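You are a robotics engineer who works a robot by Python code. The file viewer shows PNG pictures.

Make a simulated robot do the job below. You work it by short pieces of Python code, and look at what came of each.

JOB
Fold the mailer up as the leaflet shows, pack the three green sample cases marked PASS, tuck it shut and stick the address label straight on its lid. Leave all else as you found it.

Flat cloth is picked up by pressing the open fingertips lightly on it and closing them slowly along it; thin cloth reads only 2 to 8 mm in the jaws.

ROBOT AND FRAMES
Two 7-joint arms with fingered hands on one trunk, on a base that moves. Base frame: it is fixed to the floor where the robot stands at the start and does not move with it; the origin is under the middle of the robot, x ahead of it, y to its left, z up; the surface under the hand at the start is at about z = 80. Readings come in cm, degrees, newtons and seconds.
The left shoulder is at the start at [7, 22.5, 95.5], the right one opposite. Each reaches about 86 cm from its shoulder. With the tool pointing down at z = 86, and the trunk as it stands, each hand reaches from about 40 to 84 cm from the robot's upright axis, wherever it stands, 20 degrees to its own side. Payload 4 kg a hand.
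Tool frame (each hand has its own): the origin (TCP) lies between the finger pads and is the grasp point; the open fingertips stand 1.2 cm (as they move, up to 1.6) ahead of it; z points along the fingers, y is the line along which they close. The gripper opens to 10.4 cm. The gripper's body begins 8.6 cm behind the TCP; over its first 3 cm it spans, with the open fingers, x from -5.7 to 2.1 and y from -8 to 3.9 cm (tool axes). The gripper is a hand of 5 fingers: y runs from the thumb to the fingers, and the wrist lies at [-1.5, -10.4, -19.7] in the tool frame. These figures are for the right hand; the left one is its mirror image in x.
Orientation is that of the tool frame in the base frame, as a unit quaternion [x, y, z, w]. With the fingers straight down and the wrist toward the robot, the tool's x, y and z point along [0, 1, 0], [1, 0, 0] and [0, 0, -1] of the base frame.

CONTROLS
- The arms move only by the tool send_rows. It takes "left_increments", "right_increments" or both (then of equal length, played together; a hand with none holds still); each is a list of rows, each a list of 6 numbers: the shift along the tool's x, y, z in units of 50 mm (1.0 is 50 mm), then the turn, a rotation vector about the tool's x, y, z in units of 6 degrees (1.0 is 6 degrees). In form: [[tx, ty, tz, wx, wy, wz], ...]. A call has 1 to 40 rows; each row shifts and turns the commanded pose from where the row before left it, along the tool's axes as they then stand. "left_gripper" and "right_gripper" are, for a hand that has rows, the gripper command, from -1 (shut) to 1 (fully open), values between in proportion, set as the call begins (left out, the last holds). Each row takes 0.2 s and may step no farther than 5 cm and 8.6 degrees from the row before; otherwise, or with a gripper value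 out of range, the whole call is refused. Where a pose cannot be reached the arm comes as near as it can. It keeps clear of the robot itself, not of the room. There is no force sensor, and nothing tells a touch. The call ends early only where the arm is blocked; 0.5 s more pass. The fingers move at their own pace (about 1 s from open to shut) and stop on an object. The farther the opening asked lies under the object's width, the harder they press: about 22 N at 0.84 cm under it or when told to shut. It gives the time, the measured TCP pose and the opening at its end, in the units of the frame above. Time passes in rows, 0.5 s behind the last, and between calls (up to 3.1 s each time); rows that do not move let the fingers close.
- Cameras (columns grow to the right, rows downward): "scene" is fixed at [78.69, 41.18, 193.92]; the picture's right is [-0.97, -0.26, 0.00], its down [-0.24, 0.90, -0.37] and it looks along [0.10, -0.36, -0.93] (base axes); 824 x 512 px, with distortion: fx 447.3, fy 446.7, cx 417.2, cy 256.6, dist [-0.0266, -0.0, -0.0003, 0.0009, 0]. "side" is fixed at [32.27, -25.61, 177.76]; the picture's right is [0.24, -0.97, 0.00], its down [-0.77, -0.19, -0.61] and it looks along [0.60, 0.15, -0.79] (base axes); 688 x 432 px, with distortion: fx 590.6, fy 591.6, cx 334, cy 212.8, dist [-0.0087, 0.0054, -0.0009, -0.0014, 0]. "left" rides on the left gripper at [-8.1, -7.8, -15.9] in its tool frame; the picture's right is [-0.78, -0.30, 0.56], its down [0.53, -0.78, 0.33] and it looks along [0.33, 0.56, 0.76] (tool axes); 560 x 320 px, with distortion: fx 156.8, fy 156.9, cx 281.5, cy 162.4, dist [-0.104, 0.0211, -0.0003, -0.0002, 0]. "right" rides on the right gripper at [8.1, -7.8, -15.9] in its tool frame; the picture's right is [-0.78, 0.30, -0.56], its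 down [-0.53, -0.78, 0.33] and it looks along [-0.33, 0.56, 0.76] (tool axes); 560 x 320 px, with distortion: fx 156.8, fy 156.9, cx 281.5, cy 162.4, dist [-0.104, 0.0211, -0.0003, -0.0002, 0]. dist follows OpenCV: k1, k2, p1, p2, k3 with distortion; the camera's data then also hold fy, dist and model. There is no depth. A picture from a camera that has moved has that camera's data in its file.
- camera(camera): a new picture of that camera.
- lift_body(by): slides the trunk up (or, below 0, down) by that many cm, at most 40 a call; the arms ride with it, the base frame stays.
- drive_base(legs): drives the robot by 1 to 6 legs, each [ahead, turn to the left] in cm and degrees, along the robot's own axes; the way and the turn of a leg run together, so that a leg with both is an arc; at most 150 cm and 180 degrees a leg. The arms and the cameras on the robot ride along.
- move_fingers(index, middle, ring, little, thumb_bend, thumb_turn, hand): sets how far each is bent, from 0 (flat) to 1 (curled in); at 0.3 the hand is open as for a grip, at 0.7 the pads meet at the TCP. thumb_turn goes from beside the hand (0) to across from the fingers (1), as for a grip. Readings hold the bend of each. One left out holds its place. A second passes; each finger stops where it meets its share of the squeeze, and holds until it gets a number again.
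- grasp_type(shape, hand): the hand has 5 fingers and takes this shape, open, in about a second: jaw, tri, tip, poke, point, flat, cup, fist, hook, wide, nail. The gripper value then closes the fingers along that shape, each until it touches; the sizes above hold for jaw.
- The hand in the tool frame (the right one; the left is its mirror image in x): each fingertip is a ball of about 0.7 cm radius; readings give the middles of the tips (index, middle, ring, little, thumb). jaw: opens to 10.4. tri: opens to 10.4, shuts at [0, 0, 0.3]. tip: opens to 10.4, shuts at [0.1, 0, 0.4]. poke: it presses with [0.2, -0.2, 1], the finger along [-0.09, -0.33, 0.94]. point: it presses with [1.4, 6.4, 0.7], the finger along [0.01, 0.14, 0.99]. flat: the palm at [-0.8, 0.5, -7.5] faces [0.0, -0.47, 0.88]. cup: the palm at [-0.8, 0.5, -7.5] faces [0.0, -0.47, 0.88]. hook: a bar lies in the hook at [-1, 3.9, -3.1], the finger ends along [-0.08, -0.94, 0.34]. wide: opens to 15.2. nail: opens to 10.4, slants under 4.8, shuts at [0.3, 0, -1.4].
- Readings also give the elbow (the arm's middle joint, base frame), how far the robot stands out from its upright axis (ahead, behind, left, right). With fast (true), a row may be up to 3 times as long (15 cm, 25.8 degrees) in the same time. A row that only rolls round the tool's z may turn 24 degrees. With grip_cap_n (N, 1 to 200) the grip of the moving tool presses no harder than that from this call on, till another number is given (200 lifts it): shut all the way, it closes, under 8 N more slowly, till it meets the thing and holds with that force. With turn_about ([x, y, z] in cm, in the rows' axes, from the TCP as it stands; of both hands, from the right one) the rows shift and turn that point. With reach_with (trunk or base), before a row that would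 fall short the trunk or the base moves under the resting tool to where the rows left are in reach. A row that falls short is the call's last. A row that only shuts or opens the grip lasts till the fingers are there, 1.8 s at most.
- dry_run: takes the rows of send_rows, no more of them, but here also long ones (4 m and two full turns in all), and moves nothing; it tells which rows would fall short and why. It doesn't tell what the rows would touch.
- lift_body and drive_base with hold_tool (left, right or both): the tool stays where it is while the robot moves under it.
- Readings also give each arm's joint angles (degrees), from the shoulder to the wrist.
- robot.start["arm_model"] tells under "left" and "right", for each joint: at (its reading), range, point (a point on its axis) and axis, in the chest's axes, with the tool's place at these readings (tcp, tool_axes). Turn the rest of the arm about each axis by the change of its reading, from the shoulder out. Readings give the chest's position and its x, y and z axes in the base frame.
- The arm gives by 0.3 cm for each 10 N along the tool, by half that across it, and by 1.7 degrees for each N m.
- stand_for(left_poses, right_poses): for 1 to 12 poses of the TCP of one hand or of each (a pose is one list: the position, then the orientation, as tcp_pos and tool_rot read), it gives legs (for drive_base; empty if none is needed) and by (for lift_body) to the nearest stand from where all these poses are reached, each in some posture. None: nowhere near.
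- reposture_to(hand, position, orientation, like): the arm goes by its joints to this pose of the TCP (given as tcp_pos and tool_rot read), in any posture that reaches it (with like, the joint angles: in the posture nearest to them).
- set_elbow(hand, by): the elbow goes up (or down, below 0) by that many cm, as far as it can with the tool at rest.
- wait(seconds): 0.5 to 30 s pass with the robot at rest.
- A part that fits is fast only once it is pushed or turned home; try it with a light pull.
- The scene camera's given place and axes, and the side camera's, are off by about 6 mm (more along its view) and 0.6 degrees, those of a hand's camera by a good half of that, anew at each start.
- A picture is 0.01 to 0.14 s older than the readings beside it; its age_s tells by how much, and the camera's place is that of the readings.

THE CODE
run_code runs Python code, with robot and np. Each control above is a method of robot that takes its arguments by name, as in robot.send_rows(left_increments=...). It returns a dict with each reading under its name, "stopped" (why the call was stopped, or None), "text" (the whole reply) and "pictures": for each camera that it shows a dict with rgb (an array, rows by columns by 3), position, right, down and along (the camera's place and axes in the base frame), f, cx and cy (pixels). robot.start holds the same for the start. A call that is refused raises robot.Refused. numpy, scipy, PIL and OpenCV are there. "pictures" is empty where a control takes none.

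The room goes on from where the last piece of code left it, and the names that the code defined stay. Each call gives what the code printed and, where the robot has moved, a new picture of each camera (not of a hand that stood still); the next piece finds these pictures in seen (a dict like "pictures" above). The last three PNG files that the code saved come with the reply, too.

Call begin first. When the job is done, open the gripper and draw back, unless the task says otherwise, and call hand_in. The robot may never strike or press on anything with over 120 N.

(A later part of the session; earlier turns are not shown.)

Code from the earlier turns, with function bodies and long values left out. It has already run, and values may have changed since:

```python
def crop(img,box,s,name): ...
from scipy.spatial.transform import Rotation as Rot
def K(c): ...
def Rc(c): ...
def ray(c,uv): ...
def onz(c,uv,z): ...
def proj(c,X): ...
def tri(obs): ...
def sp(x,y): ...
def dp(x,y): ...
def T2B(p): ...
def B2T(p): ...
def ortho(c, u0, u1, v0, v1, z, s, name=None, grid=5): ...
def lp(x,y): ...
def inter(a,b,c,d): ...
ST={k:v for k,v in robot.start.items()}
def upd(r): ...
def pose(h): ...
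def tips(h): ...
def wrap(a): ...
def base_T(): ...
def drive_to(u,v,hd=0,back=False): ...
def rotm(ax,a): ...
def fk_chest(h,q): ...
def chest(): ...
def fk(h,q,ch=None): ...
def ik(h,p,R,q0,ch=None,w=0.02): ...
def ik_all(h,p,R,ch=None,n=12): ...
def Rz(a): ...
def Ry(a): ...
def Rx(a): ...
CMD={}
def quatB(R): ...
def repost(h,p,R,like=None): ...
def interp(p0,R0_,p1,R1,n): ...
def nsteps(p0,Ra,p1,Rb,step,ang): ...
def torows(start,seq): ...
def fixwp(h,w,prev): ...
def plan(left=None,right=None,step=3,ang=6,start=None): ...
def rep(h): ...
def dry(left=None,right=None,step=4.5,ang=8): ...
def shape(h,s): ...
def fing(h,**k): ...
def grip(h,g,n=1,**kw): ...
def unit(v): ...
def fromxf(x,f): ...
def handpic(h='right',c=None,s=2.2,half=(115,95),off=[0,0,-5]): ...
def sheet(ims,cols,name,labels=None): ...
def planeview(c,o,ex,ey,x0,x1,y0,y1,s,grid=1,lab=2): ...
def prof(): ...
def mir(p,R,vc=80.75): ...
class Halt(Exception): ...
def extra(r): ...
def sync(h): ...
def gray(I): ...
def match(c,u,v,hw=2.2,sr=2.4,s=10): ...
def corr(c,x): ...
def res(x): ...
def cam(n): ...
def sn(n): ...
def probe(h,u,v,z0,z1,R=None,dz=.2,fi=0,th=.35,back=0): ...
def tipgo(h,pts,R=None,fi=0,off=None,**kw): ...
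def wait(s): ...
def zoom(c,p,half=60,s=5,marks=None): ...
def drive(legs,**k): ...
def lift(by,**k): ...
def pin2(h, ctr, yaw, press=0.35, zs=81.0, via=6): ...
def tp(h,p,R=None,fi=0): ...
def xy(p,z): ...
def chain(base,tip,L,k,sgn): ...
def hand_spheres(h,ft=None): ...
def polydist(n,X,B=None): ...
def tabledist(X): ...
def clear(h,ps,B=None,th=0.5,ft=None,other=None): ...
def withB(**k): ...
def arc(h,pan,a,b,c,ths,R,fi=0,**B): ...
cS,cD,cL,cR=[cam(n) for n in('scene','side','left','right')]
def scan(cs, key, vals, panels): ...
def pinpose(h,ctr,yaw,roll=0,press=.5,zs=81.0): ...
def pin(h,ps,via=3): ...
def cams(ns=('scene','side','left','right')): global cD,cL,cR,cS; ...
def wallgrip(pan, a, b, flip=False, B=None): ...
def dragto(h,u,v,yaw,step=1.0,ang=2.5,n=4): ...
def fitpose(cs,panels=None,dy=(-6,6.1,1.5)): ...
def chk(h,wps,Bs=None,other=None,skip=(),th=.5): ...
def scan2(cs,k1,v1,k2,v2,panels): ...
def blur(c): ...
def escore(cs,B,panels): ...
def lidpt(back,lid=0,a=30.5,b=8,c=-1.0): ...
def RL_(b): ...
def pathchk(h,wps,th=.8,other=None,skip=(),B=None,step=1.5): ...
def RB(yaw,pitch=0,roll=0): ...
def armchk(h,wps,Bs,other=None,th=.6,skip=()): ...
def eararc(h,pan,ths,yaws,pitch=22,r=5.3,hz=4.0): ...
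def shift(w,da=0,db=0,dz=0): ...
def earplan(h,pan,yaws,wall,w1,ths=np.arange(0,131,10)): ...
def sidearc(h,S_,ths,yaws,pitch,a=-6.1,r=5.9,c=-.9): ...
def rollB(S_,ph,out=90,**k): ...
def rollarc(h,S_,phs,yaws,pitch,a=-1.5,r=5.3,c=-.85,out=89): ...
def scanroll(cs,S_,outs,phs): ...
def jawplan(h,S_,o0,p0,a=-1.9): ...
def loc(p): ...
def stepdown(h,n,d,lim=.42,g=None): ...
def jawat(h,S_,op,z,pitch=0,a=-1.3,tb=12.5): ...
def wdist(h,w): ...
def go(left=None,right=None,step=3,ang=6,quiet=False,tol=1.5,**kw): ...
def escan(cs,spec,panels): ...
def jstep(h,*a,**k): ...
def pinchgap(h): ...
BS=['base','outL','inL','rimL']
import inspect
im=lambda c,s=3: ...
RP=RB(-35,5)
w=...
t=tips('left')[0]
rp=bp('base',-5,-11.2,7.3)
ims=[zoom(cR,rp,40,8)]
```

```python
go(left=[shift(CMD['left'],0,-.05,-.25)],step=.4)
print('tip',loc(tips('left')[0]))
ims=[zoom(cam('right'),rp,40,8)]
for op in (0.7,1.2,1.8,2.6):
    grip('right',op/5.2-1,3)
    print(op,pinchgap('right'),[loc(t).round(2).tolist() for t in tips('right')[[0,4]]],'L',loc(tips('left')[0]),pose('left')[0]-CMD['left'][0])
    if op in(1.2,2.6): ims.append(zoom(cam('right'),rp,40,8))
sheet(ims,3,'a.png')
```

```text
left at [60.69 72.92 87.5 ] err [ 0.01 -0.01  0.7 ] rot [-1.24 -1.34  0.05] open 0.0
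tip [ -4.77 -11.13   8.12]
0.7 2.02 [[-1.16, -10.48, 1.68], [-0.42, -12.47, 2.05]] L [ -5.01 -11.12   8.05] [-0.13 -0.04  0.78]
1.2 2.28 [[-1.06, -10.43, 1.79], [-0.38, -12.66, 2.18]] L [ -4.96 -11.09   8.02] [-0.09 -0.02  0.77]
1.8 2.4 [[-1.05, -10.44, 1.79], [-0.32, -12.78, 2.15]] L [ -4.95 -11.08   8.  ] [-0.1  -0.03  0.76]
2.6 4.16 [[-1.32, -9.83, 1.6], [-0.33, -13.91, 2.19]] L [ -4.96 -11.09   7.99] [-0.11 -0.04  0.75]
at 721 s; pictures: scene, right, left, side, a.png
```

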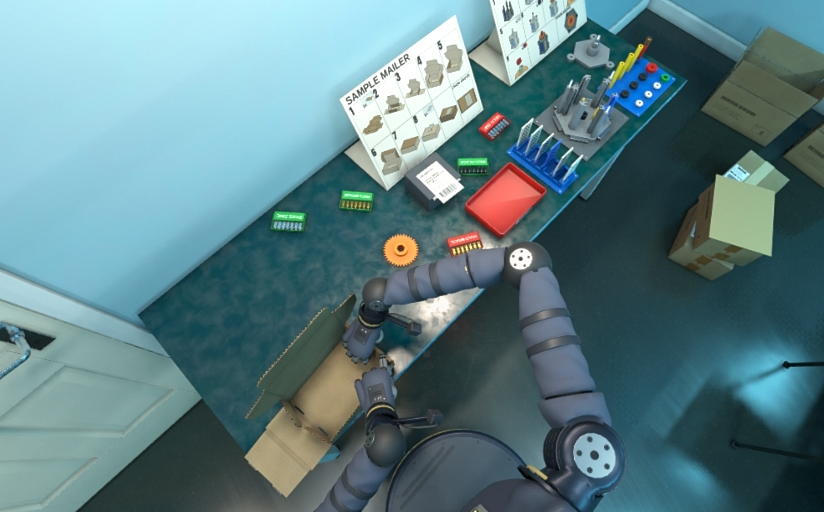

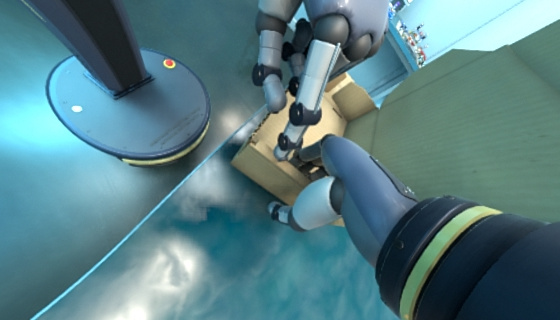

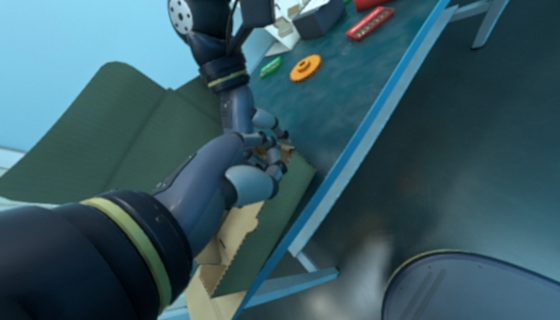

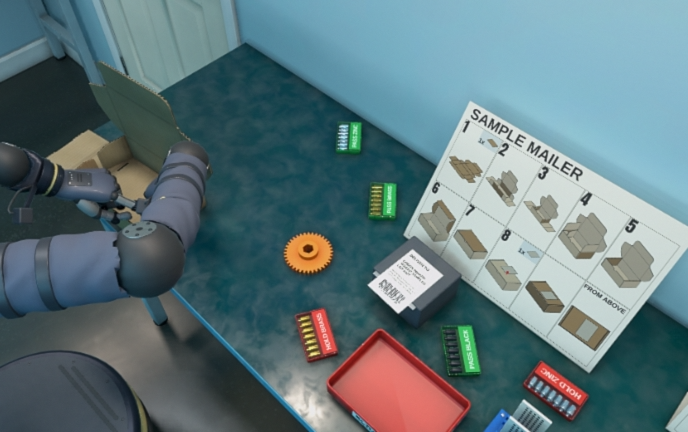

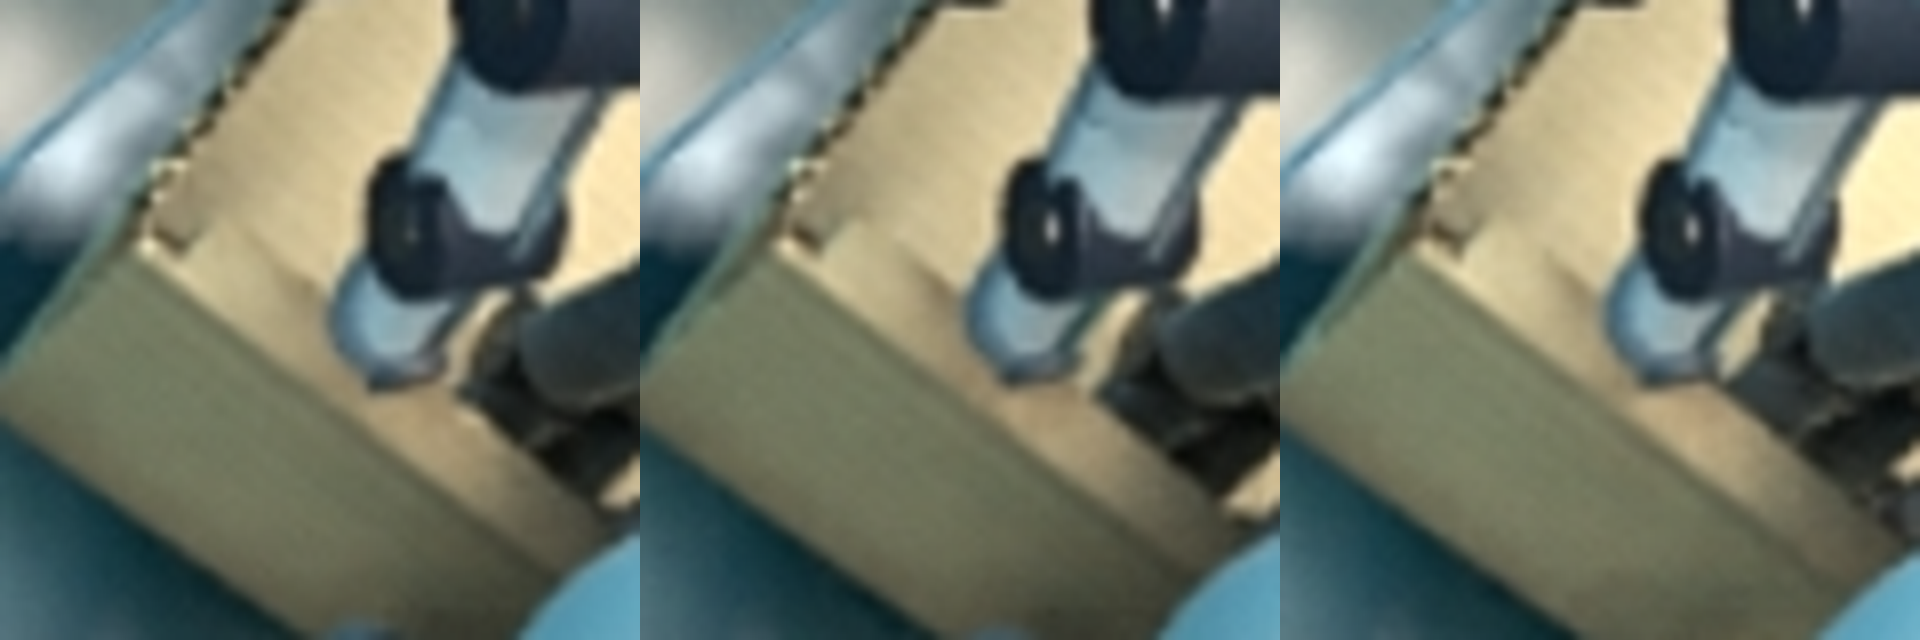

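```python
grip('right',4.0/5.2-1,3)
ims=[zoom(cam('right'),rp,40,8)]
go(left=[shift(CMD['left'],0,0,1.0)],step=.2)
go(left=[shift(CMD['left'],-2,3,3.0)],step=1)
wait(1)
CS=cams()
ims.append(zoom(cR,rp,40,8)); ims.append(zoom(cL,rp,40,8))
print([loc(t).round(2).tolist() for t in tips('right')])
sheet(ims,3,'a.png')
```

```text
left at [60.67 72.9  88.13] err [-0.02 -0.03  0.33] rot [-0.43 -0.2  -0.08] open 9.57
left at [58.41 75.74 90.96] err [0.01 0.02 0.16] rot [-0.03 -0.12  0.04] open 9.57
[[-1.1, -9.27, 1.31], [0.56, -9.11, 1.36], [2.28, -8.8, 1.71], [3.78, -8.33, 2.85], [0.03, -14.61, 2.22]]
at 727 s; pictures: scene, right, left, side, a.png
```

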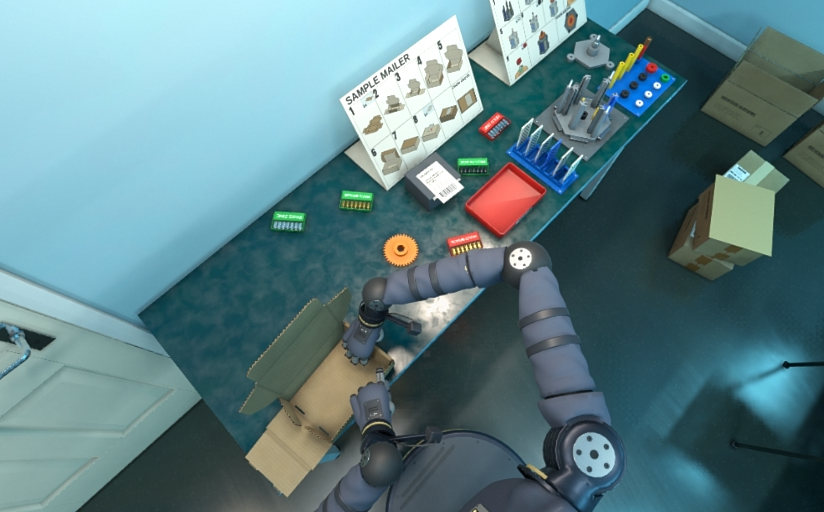

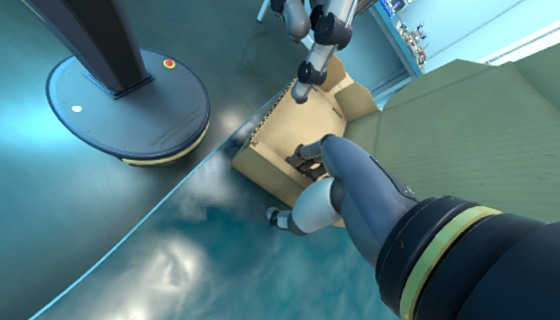

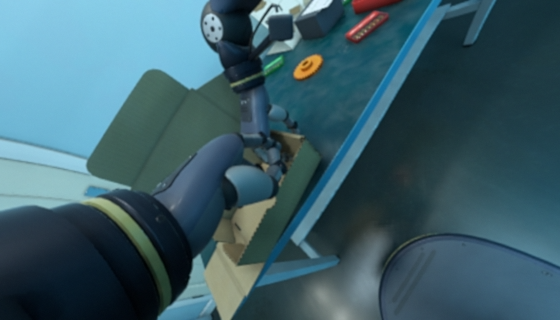

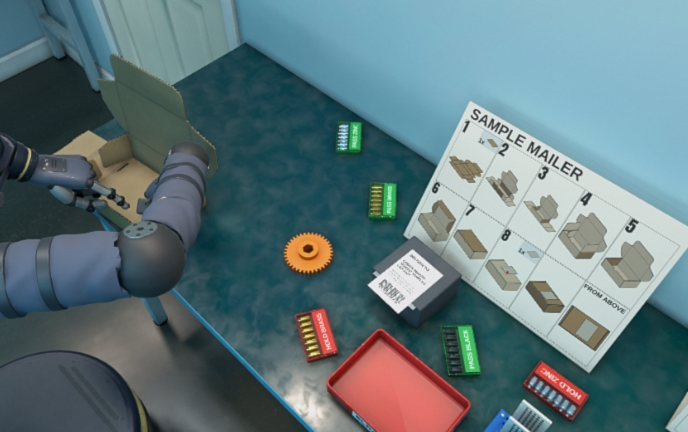

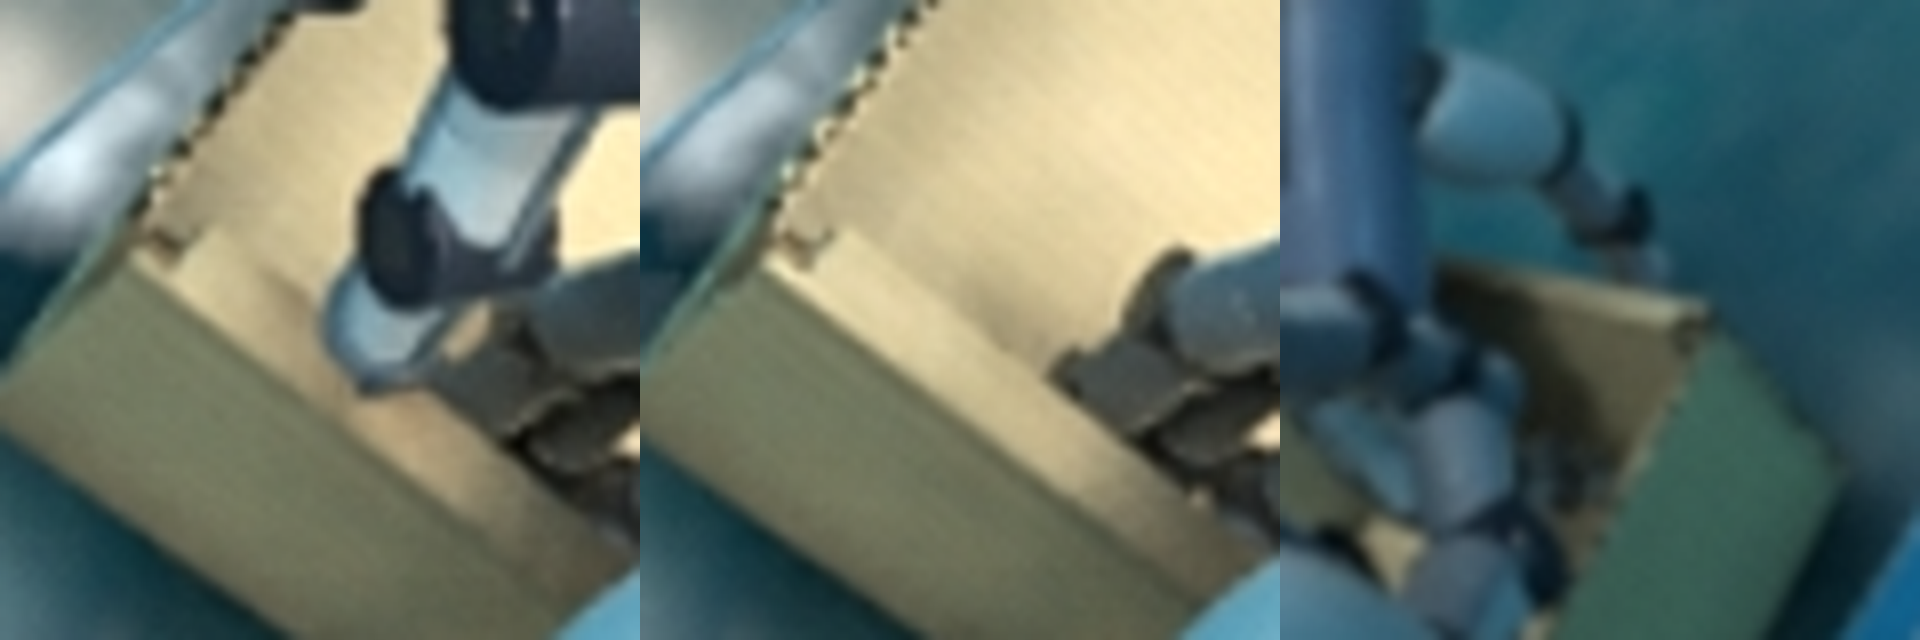

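```python
go(left=[tp('left',bp('base',-5,3,17),RB(-60,12))])
grip('right',5.5/5.2-1,3)
go(right=[shift(CMD['right'],-.5,.6,4)],step=.7)
CS=cams()
rq=bp('base',0,-11,3)
sheet([zoom(cL,rq,50,8),zoom(cR,rq,60,7),view(cS,over=False),view(cS)],2,'a.png')
```

```text
left at [61.29 88.27 96.28] err [-0.19 -0.12  0.21] rot [-0.32 -0.47  0.07] open 9.57
right at [69.4  69.04 86.54] err [-0.32  0.28  0.21] rot [ 0.07  0.08 -0.24] open 5.55
at 732 s; pictures: scene, right, left, side, a.png
```

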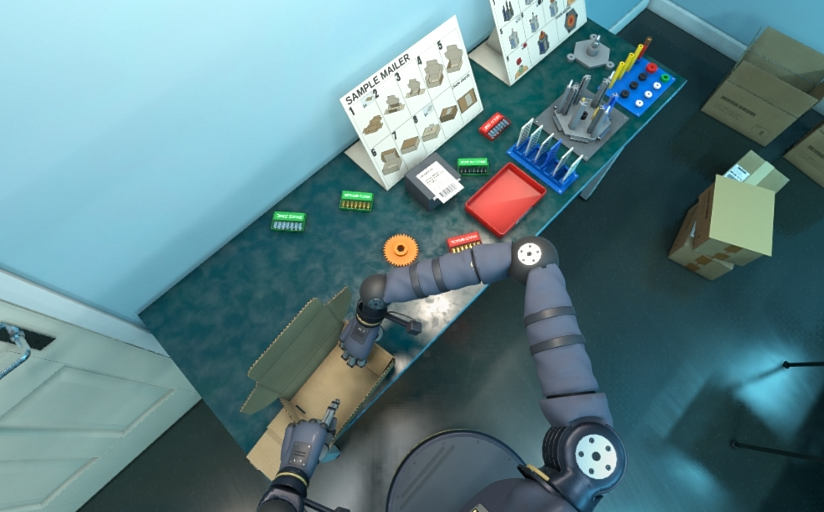

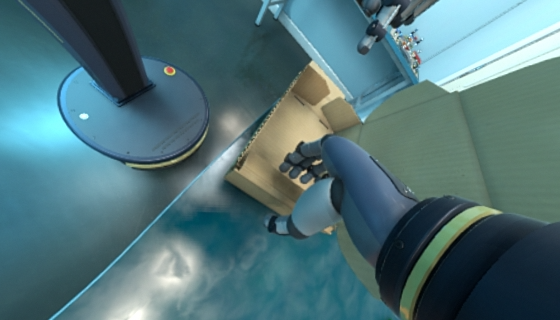

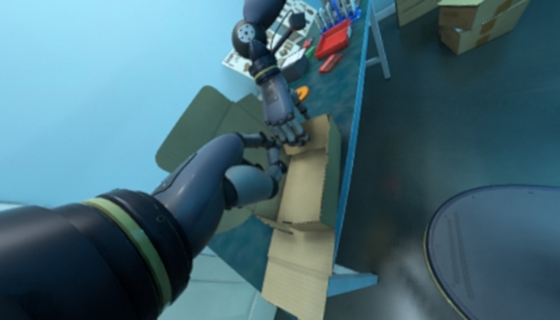

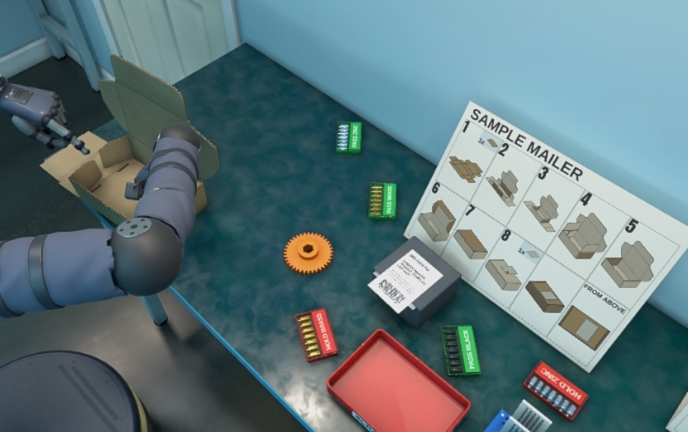

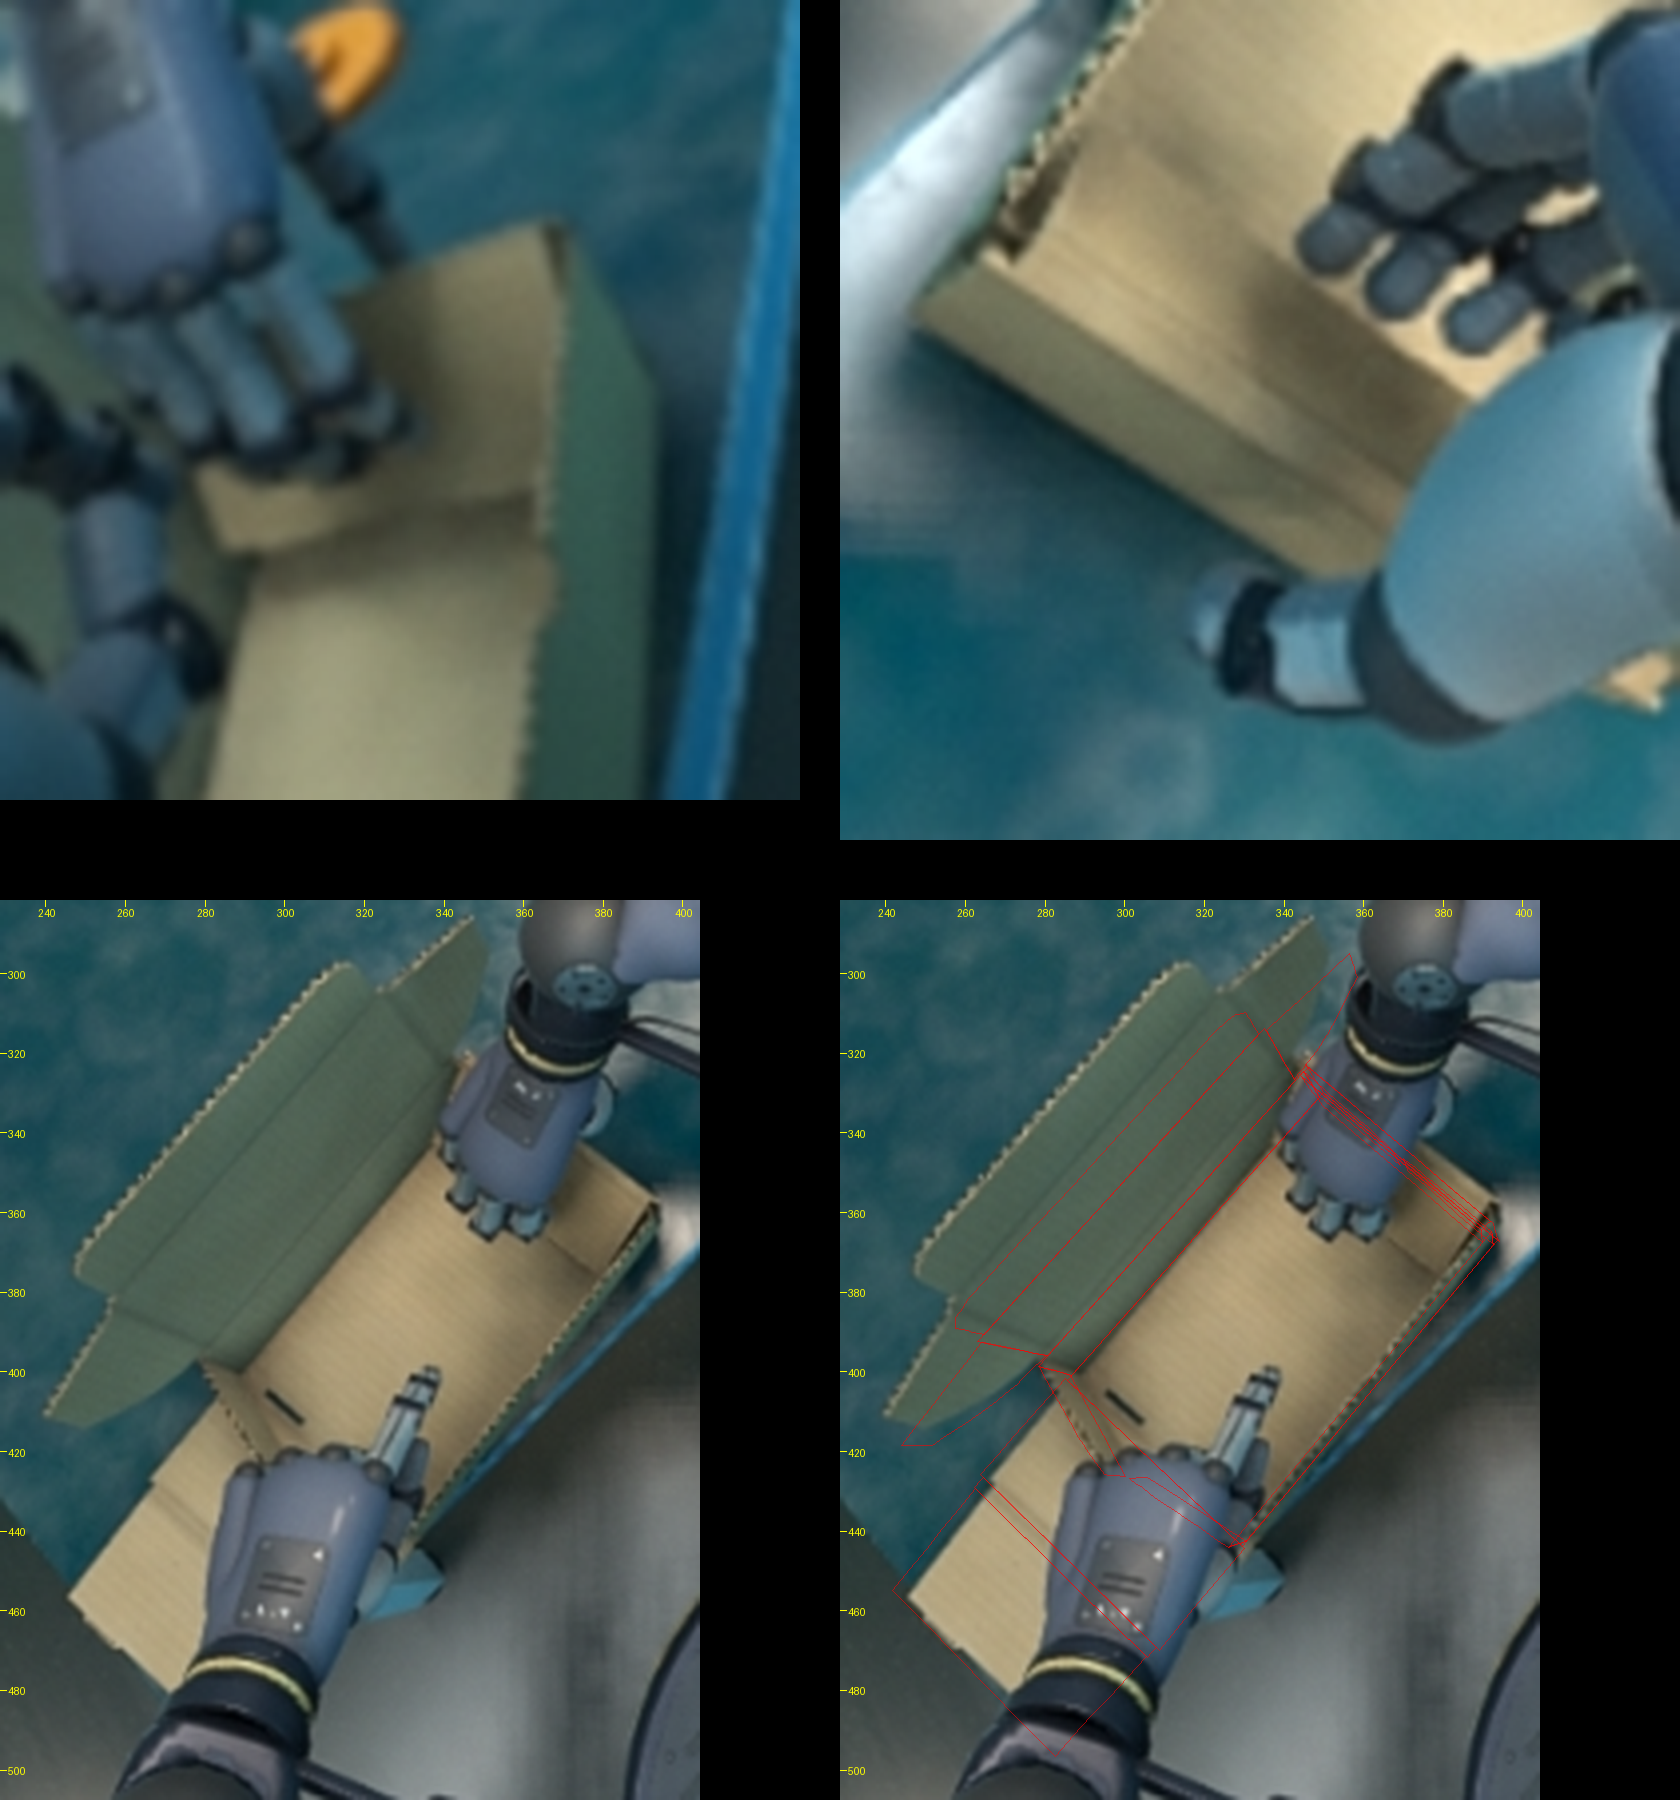

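```python
edgefit([cS,cD],['u','v','yaw'],BS)
BX.update(back=82,lid=0,front=85,outR=85,rimR=60,inR=75)
edgefit([cS,cD],['back','lid'],['lid','tuck','dustL','dustR','back'])
CAMT={'right':np.array([8.1,-7.8,-15.9]),'left':np.array([-8.1,-7.8,-15.9])}
CAX={'right':np.array([[-.78,.30,-.56],[-.53,-.78,.33],[-.33,.56,.76]]),'left':np.array([[-.78,-.30,.56],[.53,-.78,.33],[.33,.56,.76]])}
def campose(h,cp,tg,other=None,n=8,th=1.5,yaws=range(-90,121,15),pitches=range(0,91,15),rolls=(-30,-15,0,15,30)):
    out=[]
    for y in yaws:
        for p in pitches:
            for r in rolls:
                R=RB(y,p,r); t=cp-R@CAMT[h]; d=CAX[h]@(R.T@(tg-cp))
                if d[2]<=0: continue
                x,yy=d[0]/d[2],d[1]/d[2]
                if abs(x)>1.3 or abs(yy)>.8: continue
                C,rr,N=hand_spheres(h); X=t+C@R.T; v=(tg-cp); L=np.linalg.norm(v); v=v/L
                m=N!='cam'; s=np.clip((X[m]-cp)@v,0,L); occ=(np.linalg.norm(X[m]-cp-s[:,None]*v,axis=1)-rr[m]).min()
                if occ<2: continue
                wd=wdist(h,(t,R))
                if not 27<wd<60: continue
                if clear(h,(t,R),th=th,other=other): continue
                ang=np.degrees(Rot.from_matrix(R@CMD[h][1].T).magnitude())
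                out.append((ang,y,p,r,round(x,2),round(yy,2),round(wd),t,R))
    out.sort(key=lambda o:o[0])
    for o in out[:n]:
        q,e=ik(h,o[-2],o[-1],ST[h+'_joint angles']); print([round(float(k),1) for k in o[:7]],o[-2],np.round(e,1),np.round(q))
    return out
out=campose('right',bp('base',-15,-11.6,9.2),bp('base',-7.3,-11.3,7.3),other=pose('left'),n=12)
sheet([view(cS),view(cD)],2,'a.png')
```

```text
{'u': 69.17, 'v': 79.71, 'yaw': 7.36} n [87, 103] med 0.28
{'back': 84.66, 'lid': -0.33} n [65, 17] med 0.25
[83.0, 30.0, 30.0, -30.0, -0.2, -0.2, 36.0] [74.1  61.44 84.98] 0.0 [  52.   61.  -91.  120.  153.   51. -106.]
[92.7, 30.0, 45.0, -30.0, -0.4, -0.1, 36.0] [74.71 61.91 88.14] 0.0 [ 31.  60. -70. 119. 131.  47. -94.]
[94.0, 45.0, 60.0, -30.0, -0.4, 0.3, 39.0] [75.15 66.9  91.4 ] 0.0 [ -2.  34. -19. 112.  44.   4. -28.]
[95.2, 15.0, 30.0, -30.0, -0.3, -0.5, 34.0] [72.22 56.86 84.98] 0.0 [  32.   60.  -70.  124.  154.   64. -113.]
[97.5, 15.0, 45.0, -15.0, -0.4, -0.1, 37.0] [74.1  60.91 85.64] 0.0 [ 26.  60. -66. 117. 133.  48. -86.]
[98.8, 60.0, 75.0, -30.0, -0.2, 0.8, 43.0] [73.98 71.05 94.52] 0.0 [ 13.  45. -41. 104.  40.  30.  -6.]
[103.4, 30.0, 60.0, -30.0, -0.6, 0.1, 37.0] [74.65 61.87 91.4 ] 0.0 [  4.  49. -38. 116. 106.  35. -82.]
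[104.0, 15.0, 45.0, -30.0, -0.6, -0.3, 34.0] [72.93 57.16 88.14] 0.0 [  14.   57.  -53.  123.  133.   58. -104.]
[105.8, 0.0, 60.0, 15.0, -0.3, 0.2, 41.0] [75.12 65.04 87.53] 0.0 [ -7.  26. -14. 108.  56.   5. -25.]
[106.3, 45.0, 75.0, -30.0, -0.5, 0.6, 41.0] [74.6  66.18 94.52] 0.0 [  4.  43. -33. 109.  59.  30. -32.]
[106.5, 15.0, 60.0, -15.0, -0.6, 0.1, 38.0] [74.55 61.1  89.62] 0.0 [  2.  48. -37. 115. 108.  37. -78.]
[107.4, 30.0, 75.0, -15.0, -0.5, 0.5, 41.0] [74.81 65.79 93.6 ] 0.0 [  3.  42. -32. 108.  61.  29. -31.]
at 732 s; pictures: a.png
```

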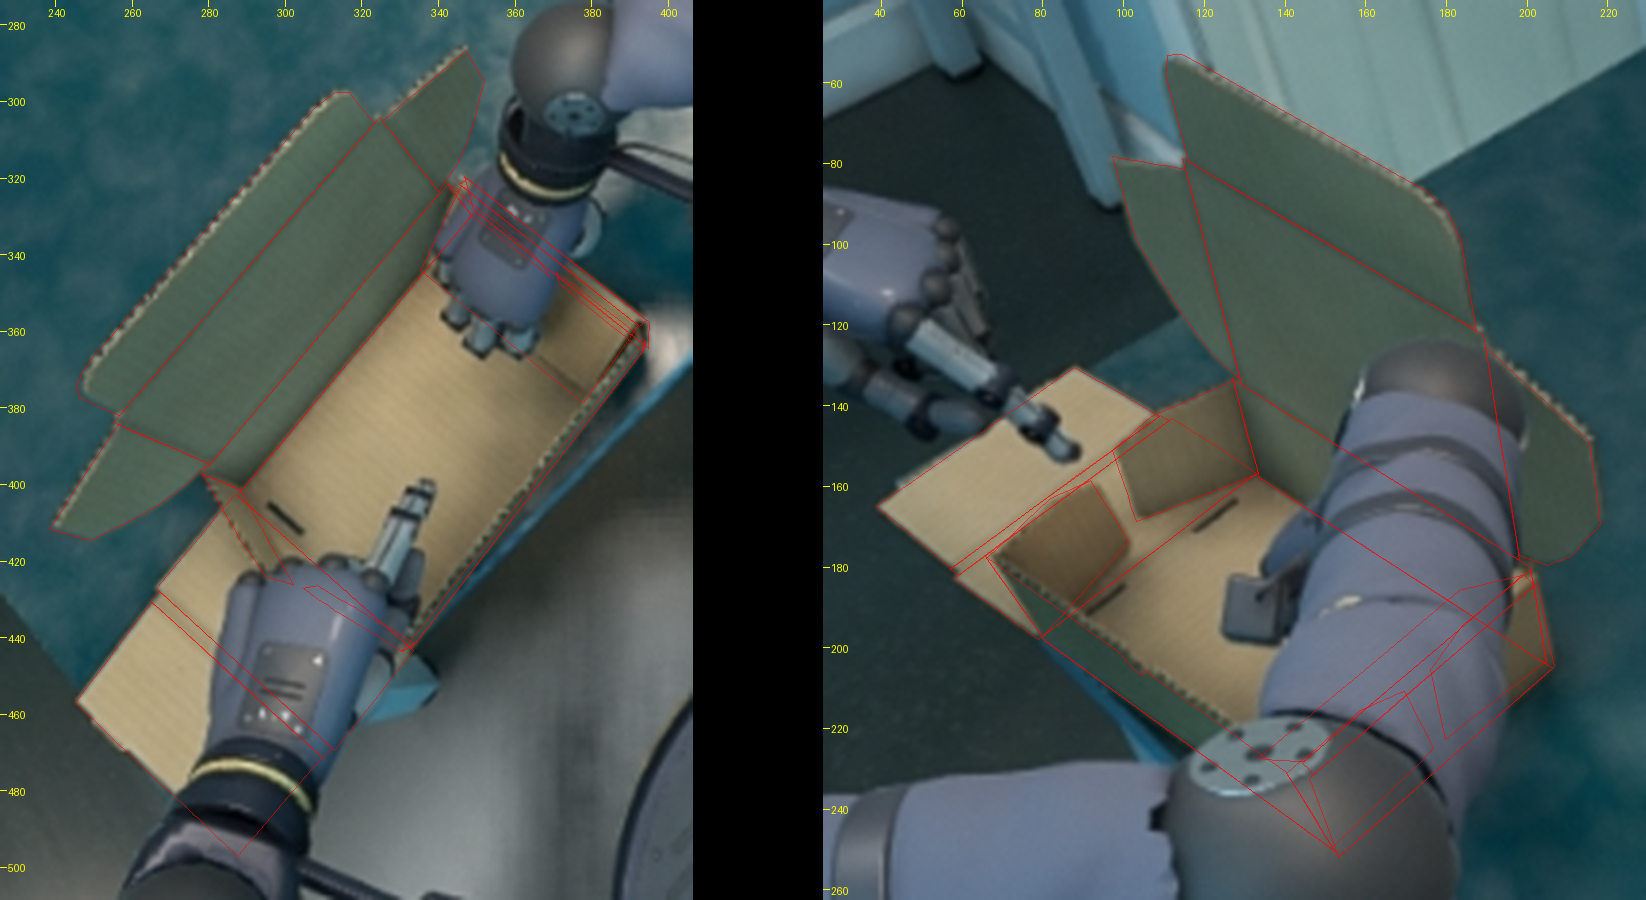

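```python
w=[shift(CMD['right'],-1,0,6),shift(CMD['right'],-5,-8,10)]
pathchk('right',w,th=1,other=pose('left'))
go(right=w)
cp=bp('base',-15,-11.6,9.5); R=RB(15,55,0); t=cp-R@CAMT['right']
print(clear('right',(t,R),th=2),t)
w=[(CMD['right'][0]+[0,-2,0],RB(45,20)),(t+[-3,-3,6],R),(t,R)]
pathchk('right',w,th=2,other=pose('left')); dry(right=w)
```

```text
right 12 {('middle3', 'inR'): (0.9, 0), ('index3', 'inR'): (0.8, 0)}
right at [65.56 60.37 96.54] err [-0.23  0.19  0.21] rot [ 0.22  0.02 -0.23] open 5.55
{('middle2', 'dustR'): 1.5, ('middle3', 'dustR'): 1.3, ('index3', 'dustR'): 1.4, ('index3', 'outR'): 1.7, ('index3', 'rimR'): 1.7, ('index3', 'inR'): 1.9} [75.05 65.45 87.07]
right 27 {('middle3', 'dustR'): (1.3, 26), ('middle2', 'dustR'): (1.5, 26), ('index3', 'dustR'): (1.4, 26), ('index3', 'outR'): (1.7, 26), ('index3', 'rimR'): (1.7, 26), ('index3', 'inR'): (1.9, 26)}
every row is in reach
right fingertips at the last pose, as now bent (base frame): [[99.9, 19.8, 89.8], [99.7, 18.1, 89.9], [99.2, 16.4, 90.1], [98.1, 15.1, 91.0], [95.7, 19.7, 84.1]]
at 734 s; pictures: scene, right, side
```

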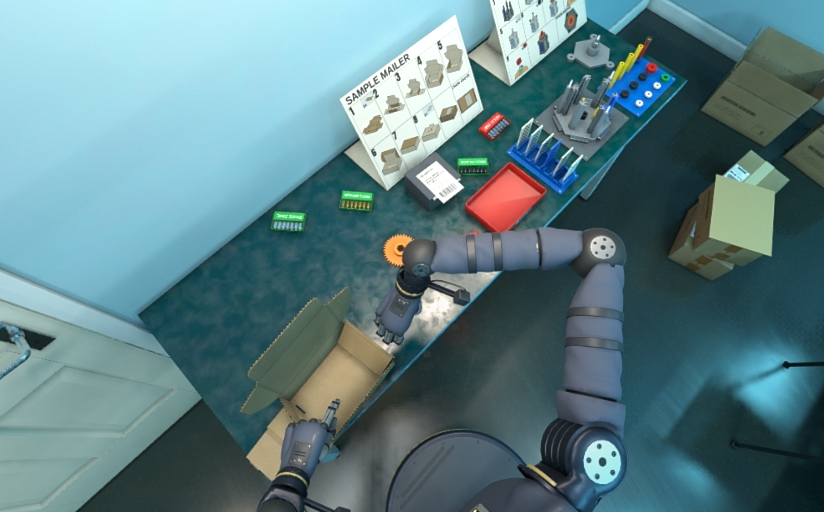

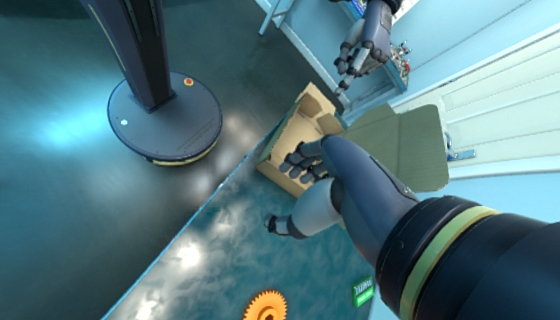

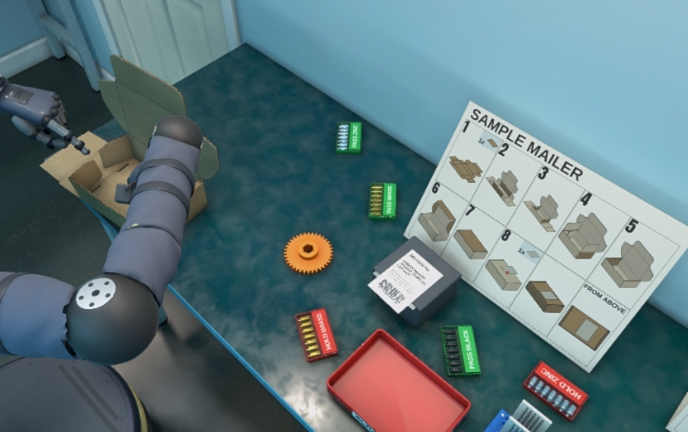

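```python
R=RB(7,55,0); t=cp-R@CAMT['right']
w=[(CMD['right'][0]+[0,-2,0],RB(45,20)),(t+[-3,-3,6],R),(t,R)]
pathchk('right',w,th=2,other=pose('left'))
go(right=w)
CS=cams()
rp=bp('base',-7.3,-11.3,7.3)
sheet([zoom(cR,rp,40,11),zoom(cR,rp,110,4),zoom(cL,bp('base',0,-8,4),40,11),zoom(cS,bp('base',0,-8,4),40,11)],2,'a.png')
```

```text
right 28 {}
right at [74.4  63.11 87.05] err [-0.34  0.33 -0.02] rot [ 0.13 -0.22  0.08] open 5.55
at 740 s; pictures: scene, right, side, a.png
```

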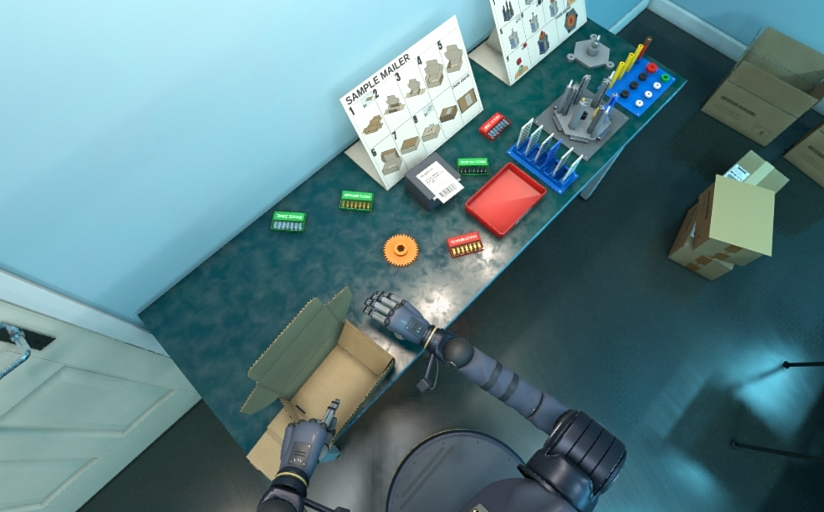

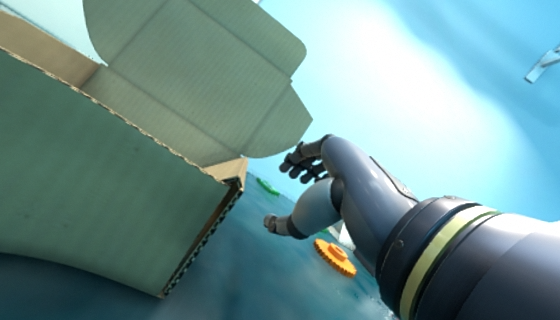

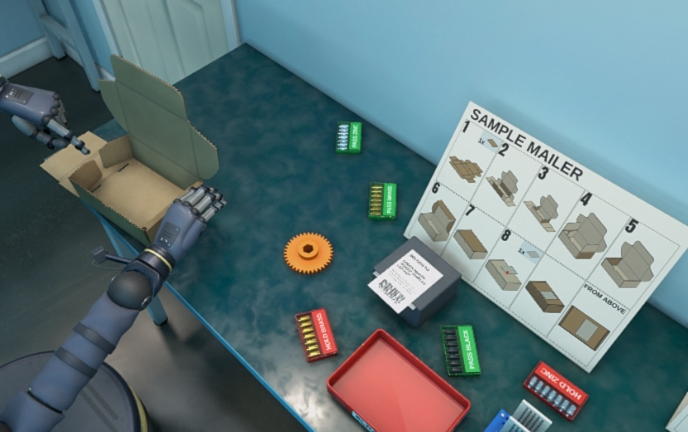

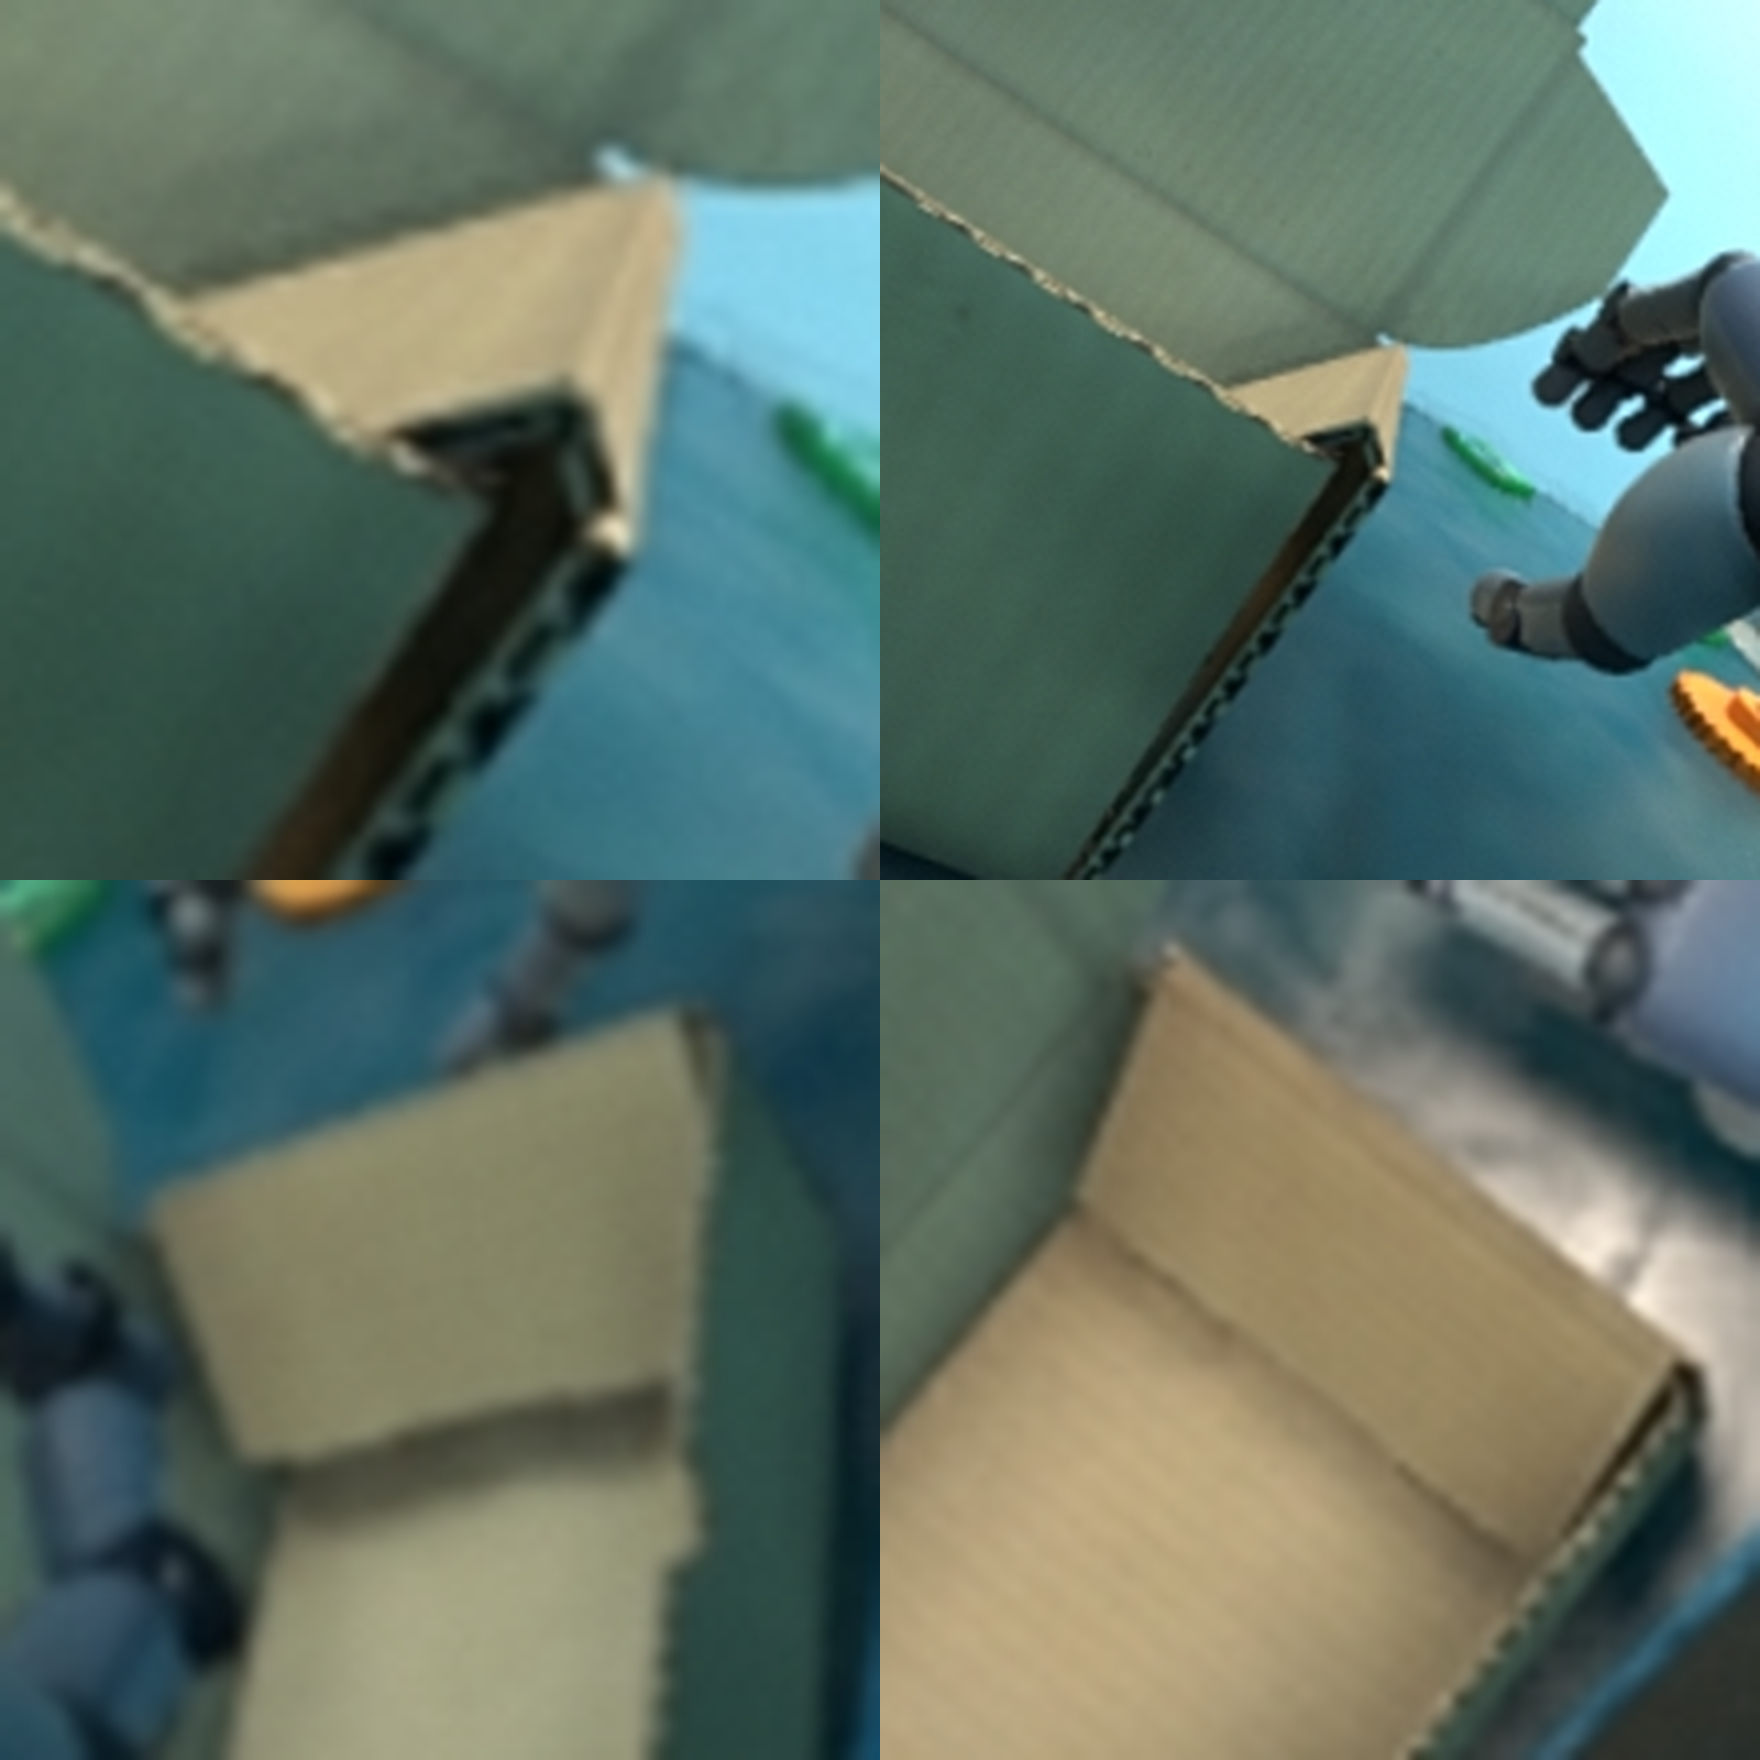

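```python
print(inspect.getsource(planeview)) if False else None
def xsec(c,S_,a=-7.3,s=110,z0=4,z1=9.5):
    sg=1 if S_=='L' else -1
    Rb,tb=ptf('base')
    return planeview(c,bp('base',a,sg*11.65,0),-Rb[:,1],np.array([0,0,1.]),-3,3,z0,z1,s)
sheet([xsec(cR,'R'),xsec(cR,'R',s=75,z0=-1,z1=9)],2,'a.png')
```

```text
at 740 s; pictures: a.png
```

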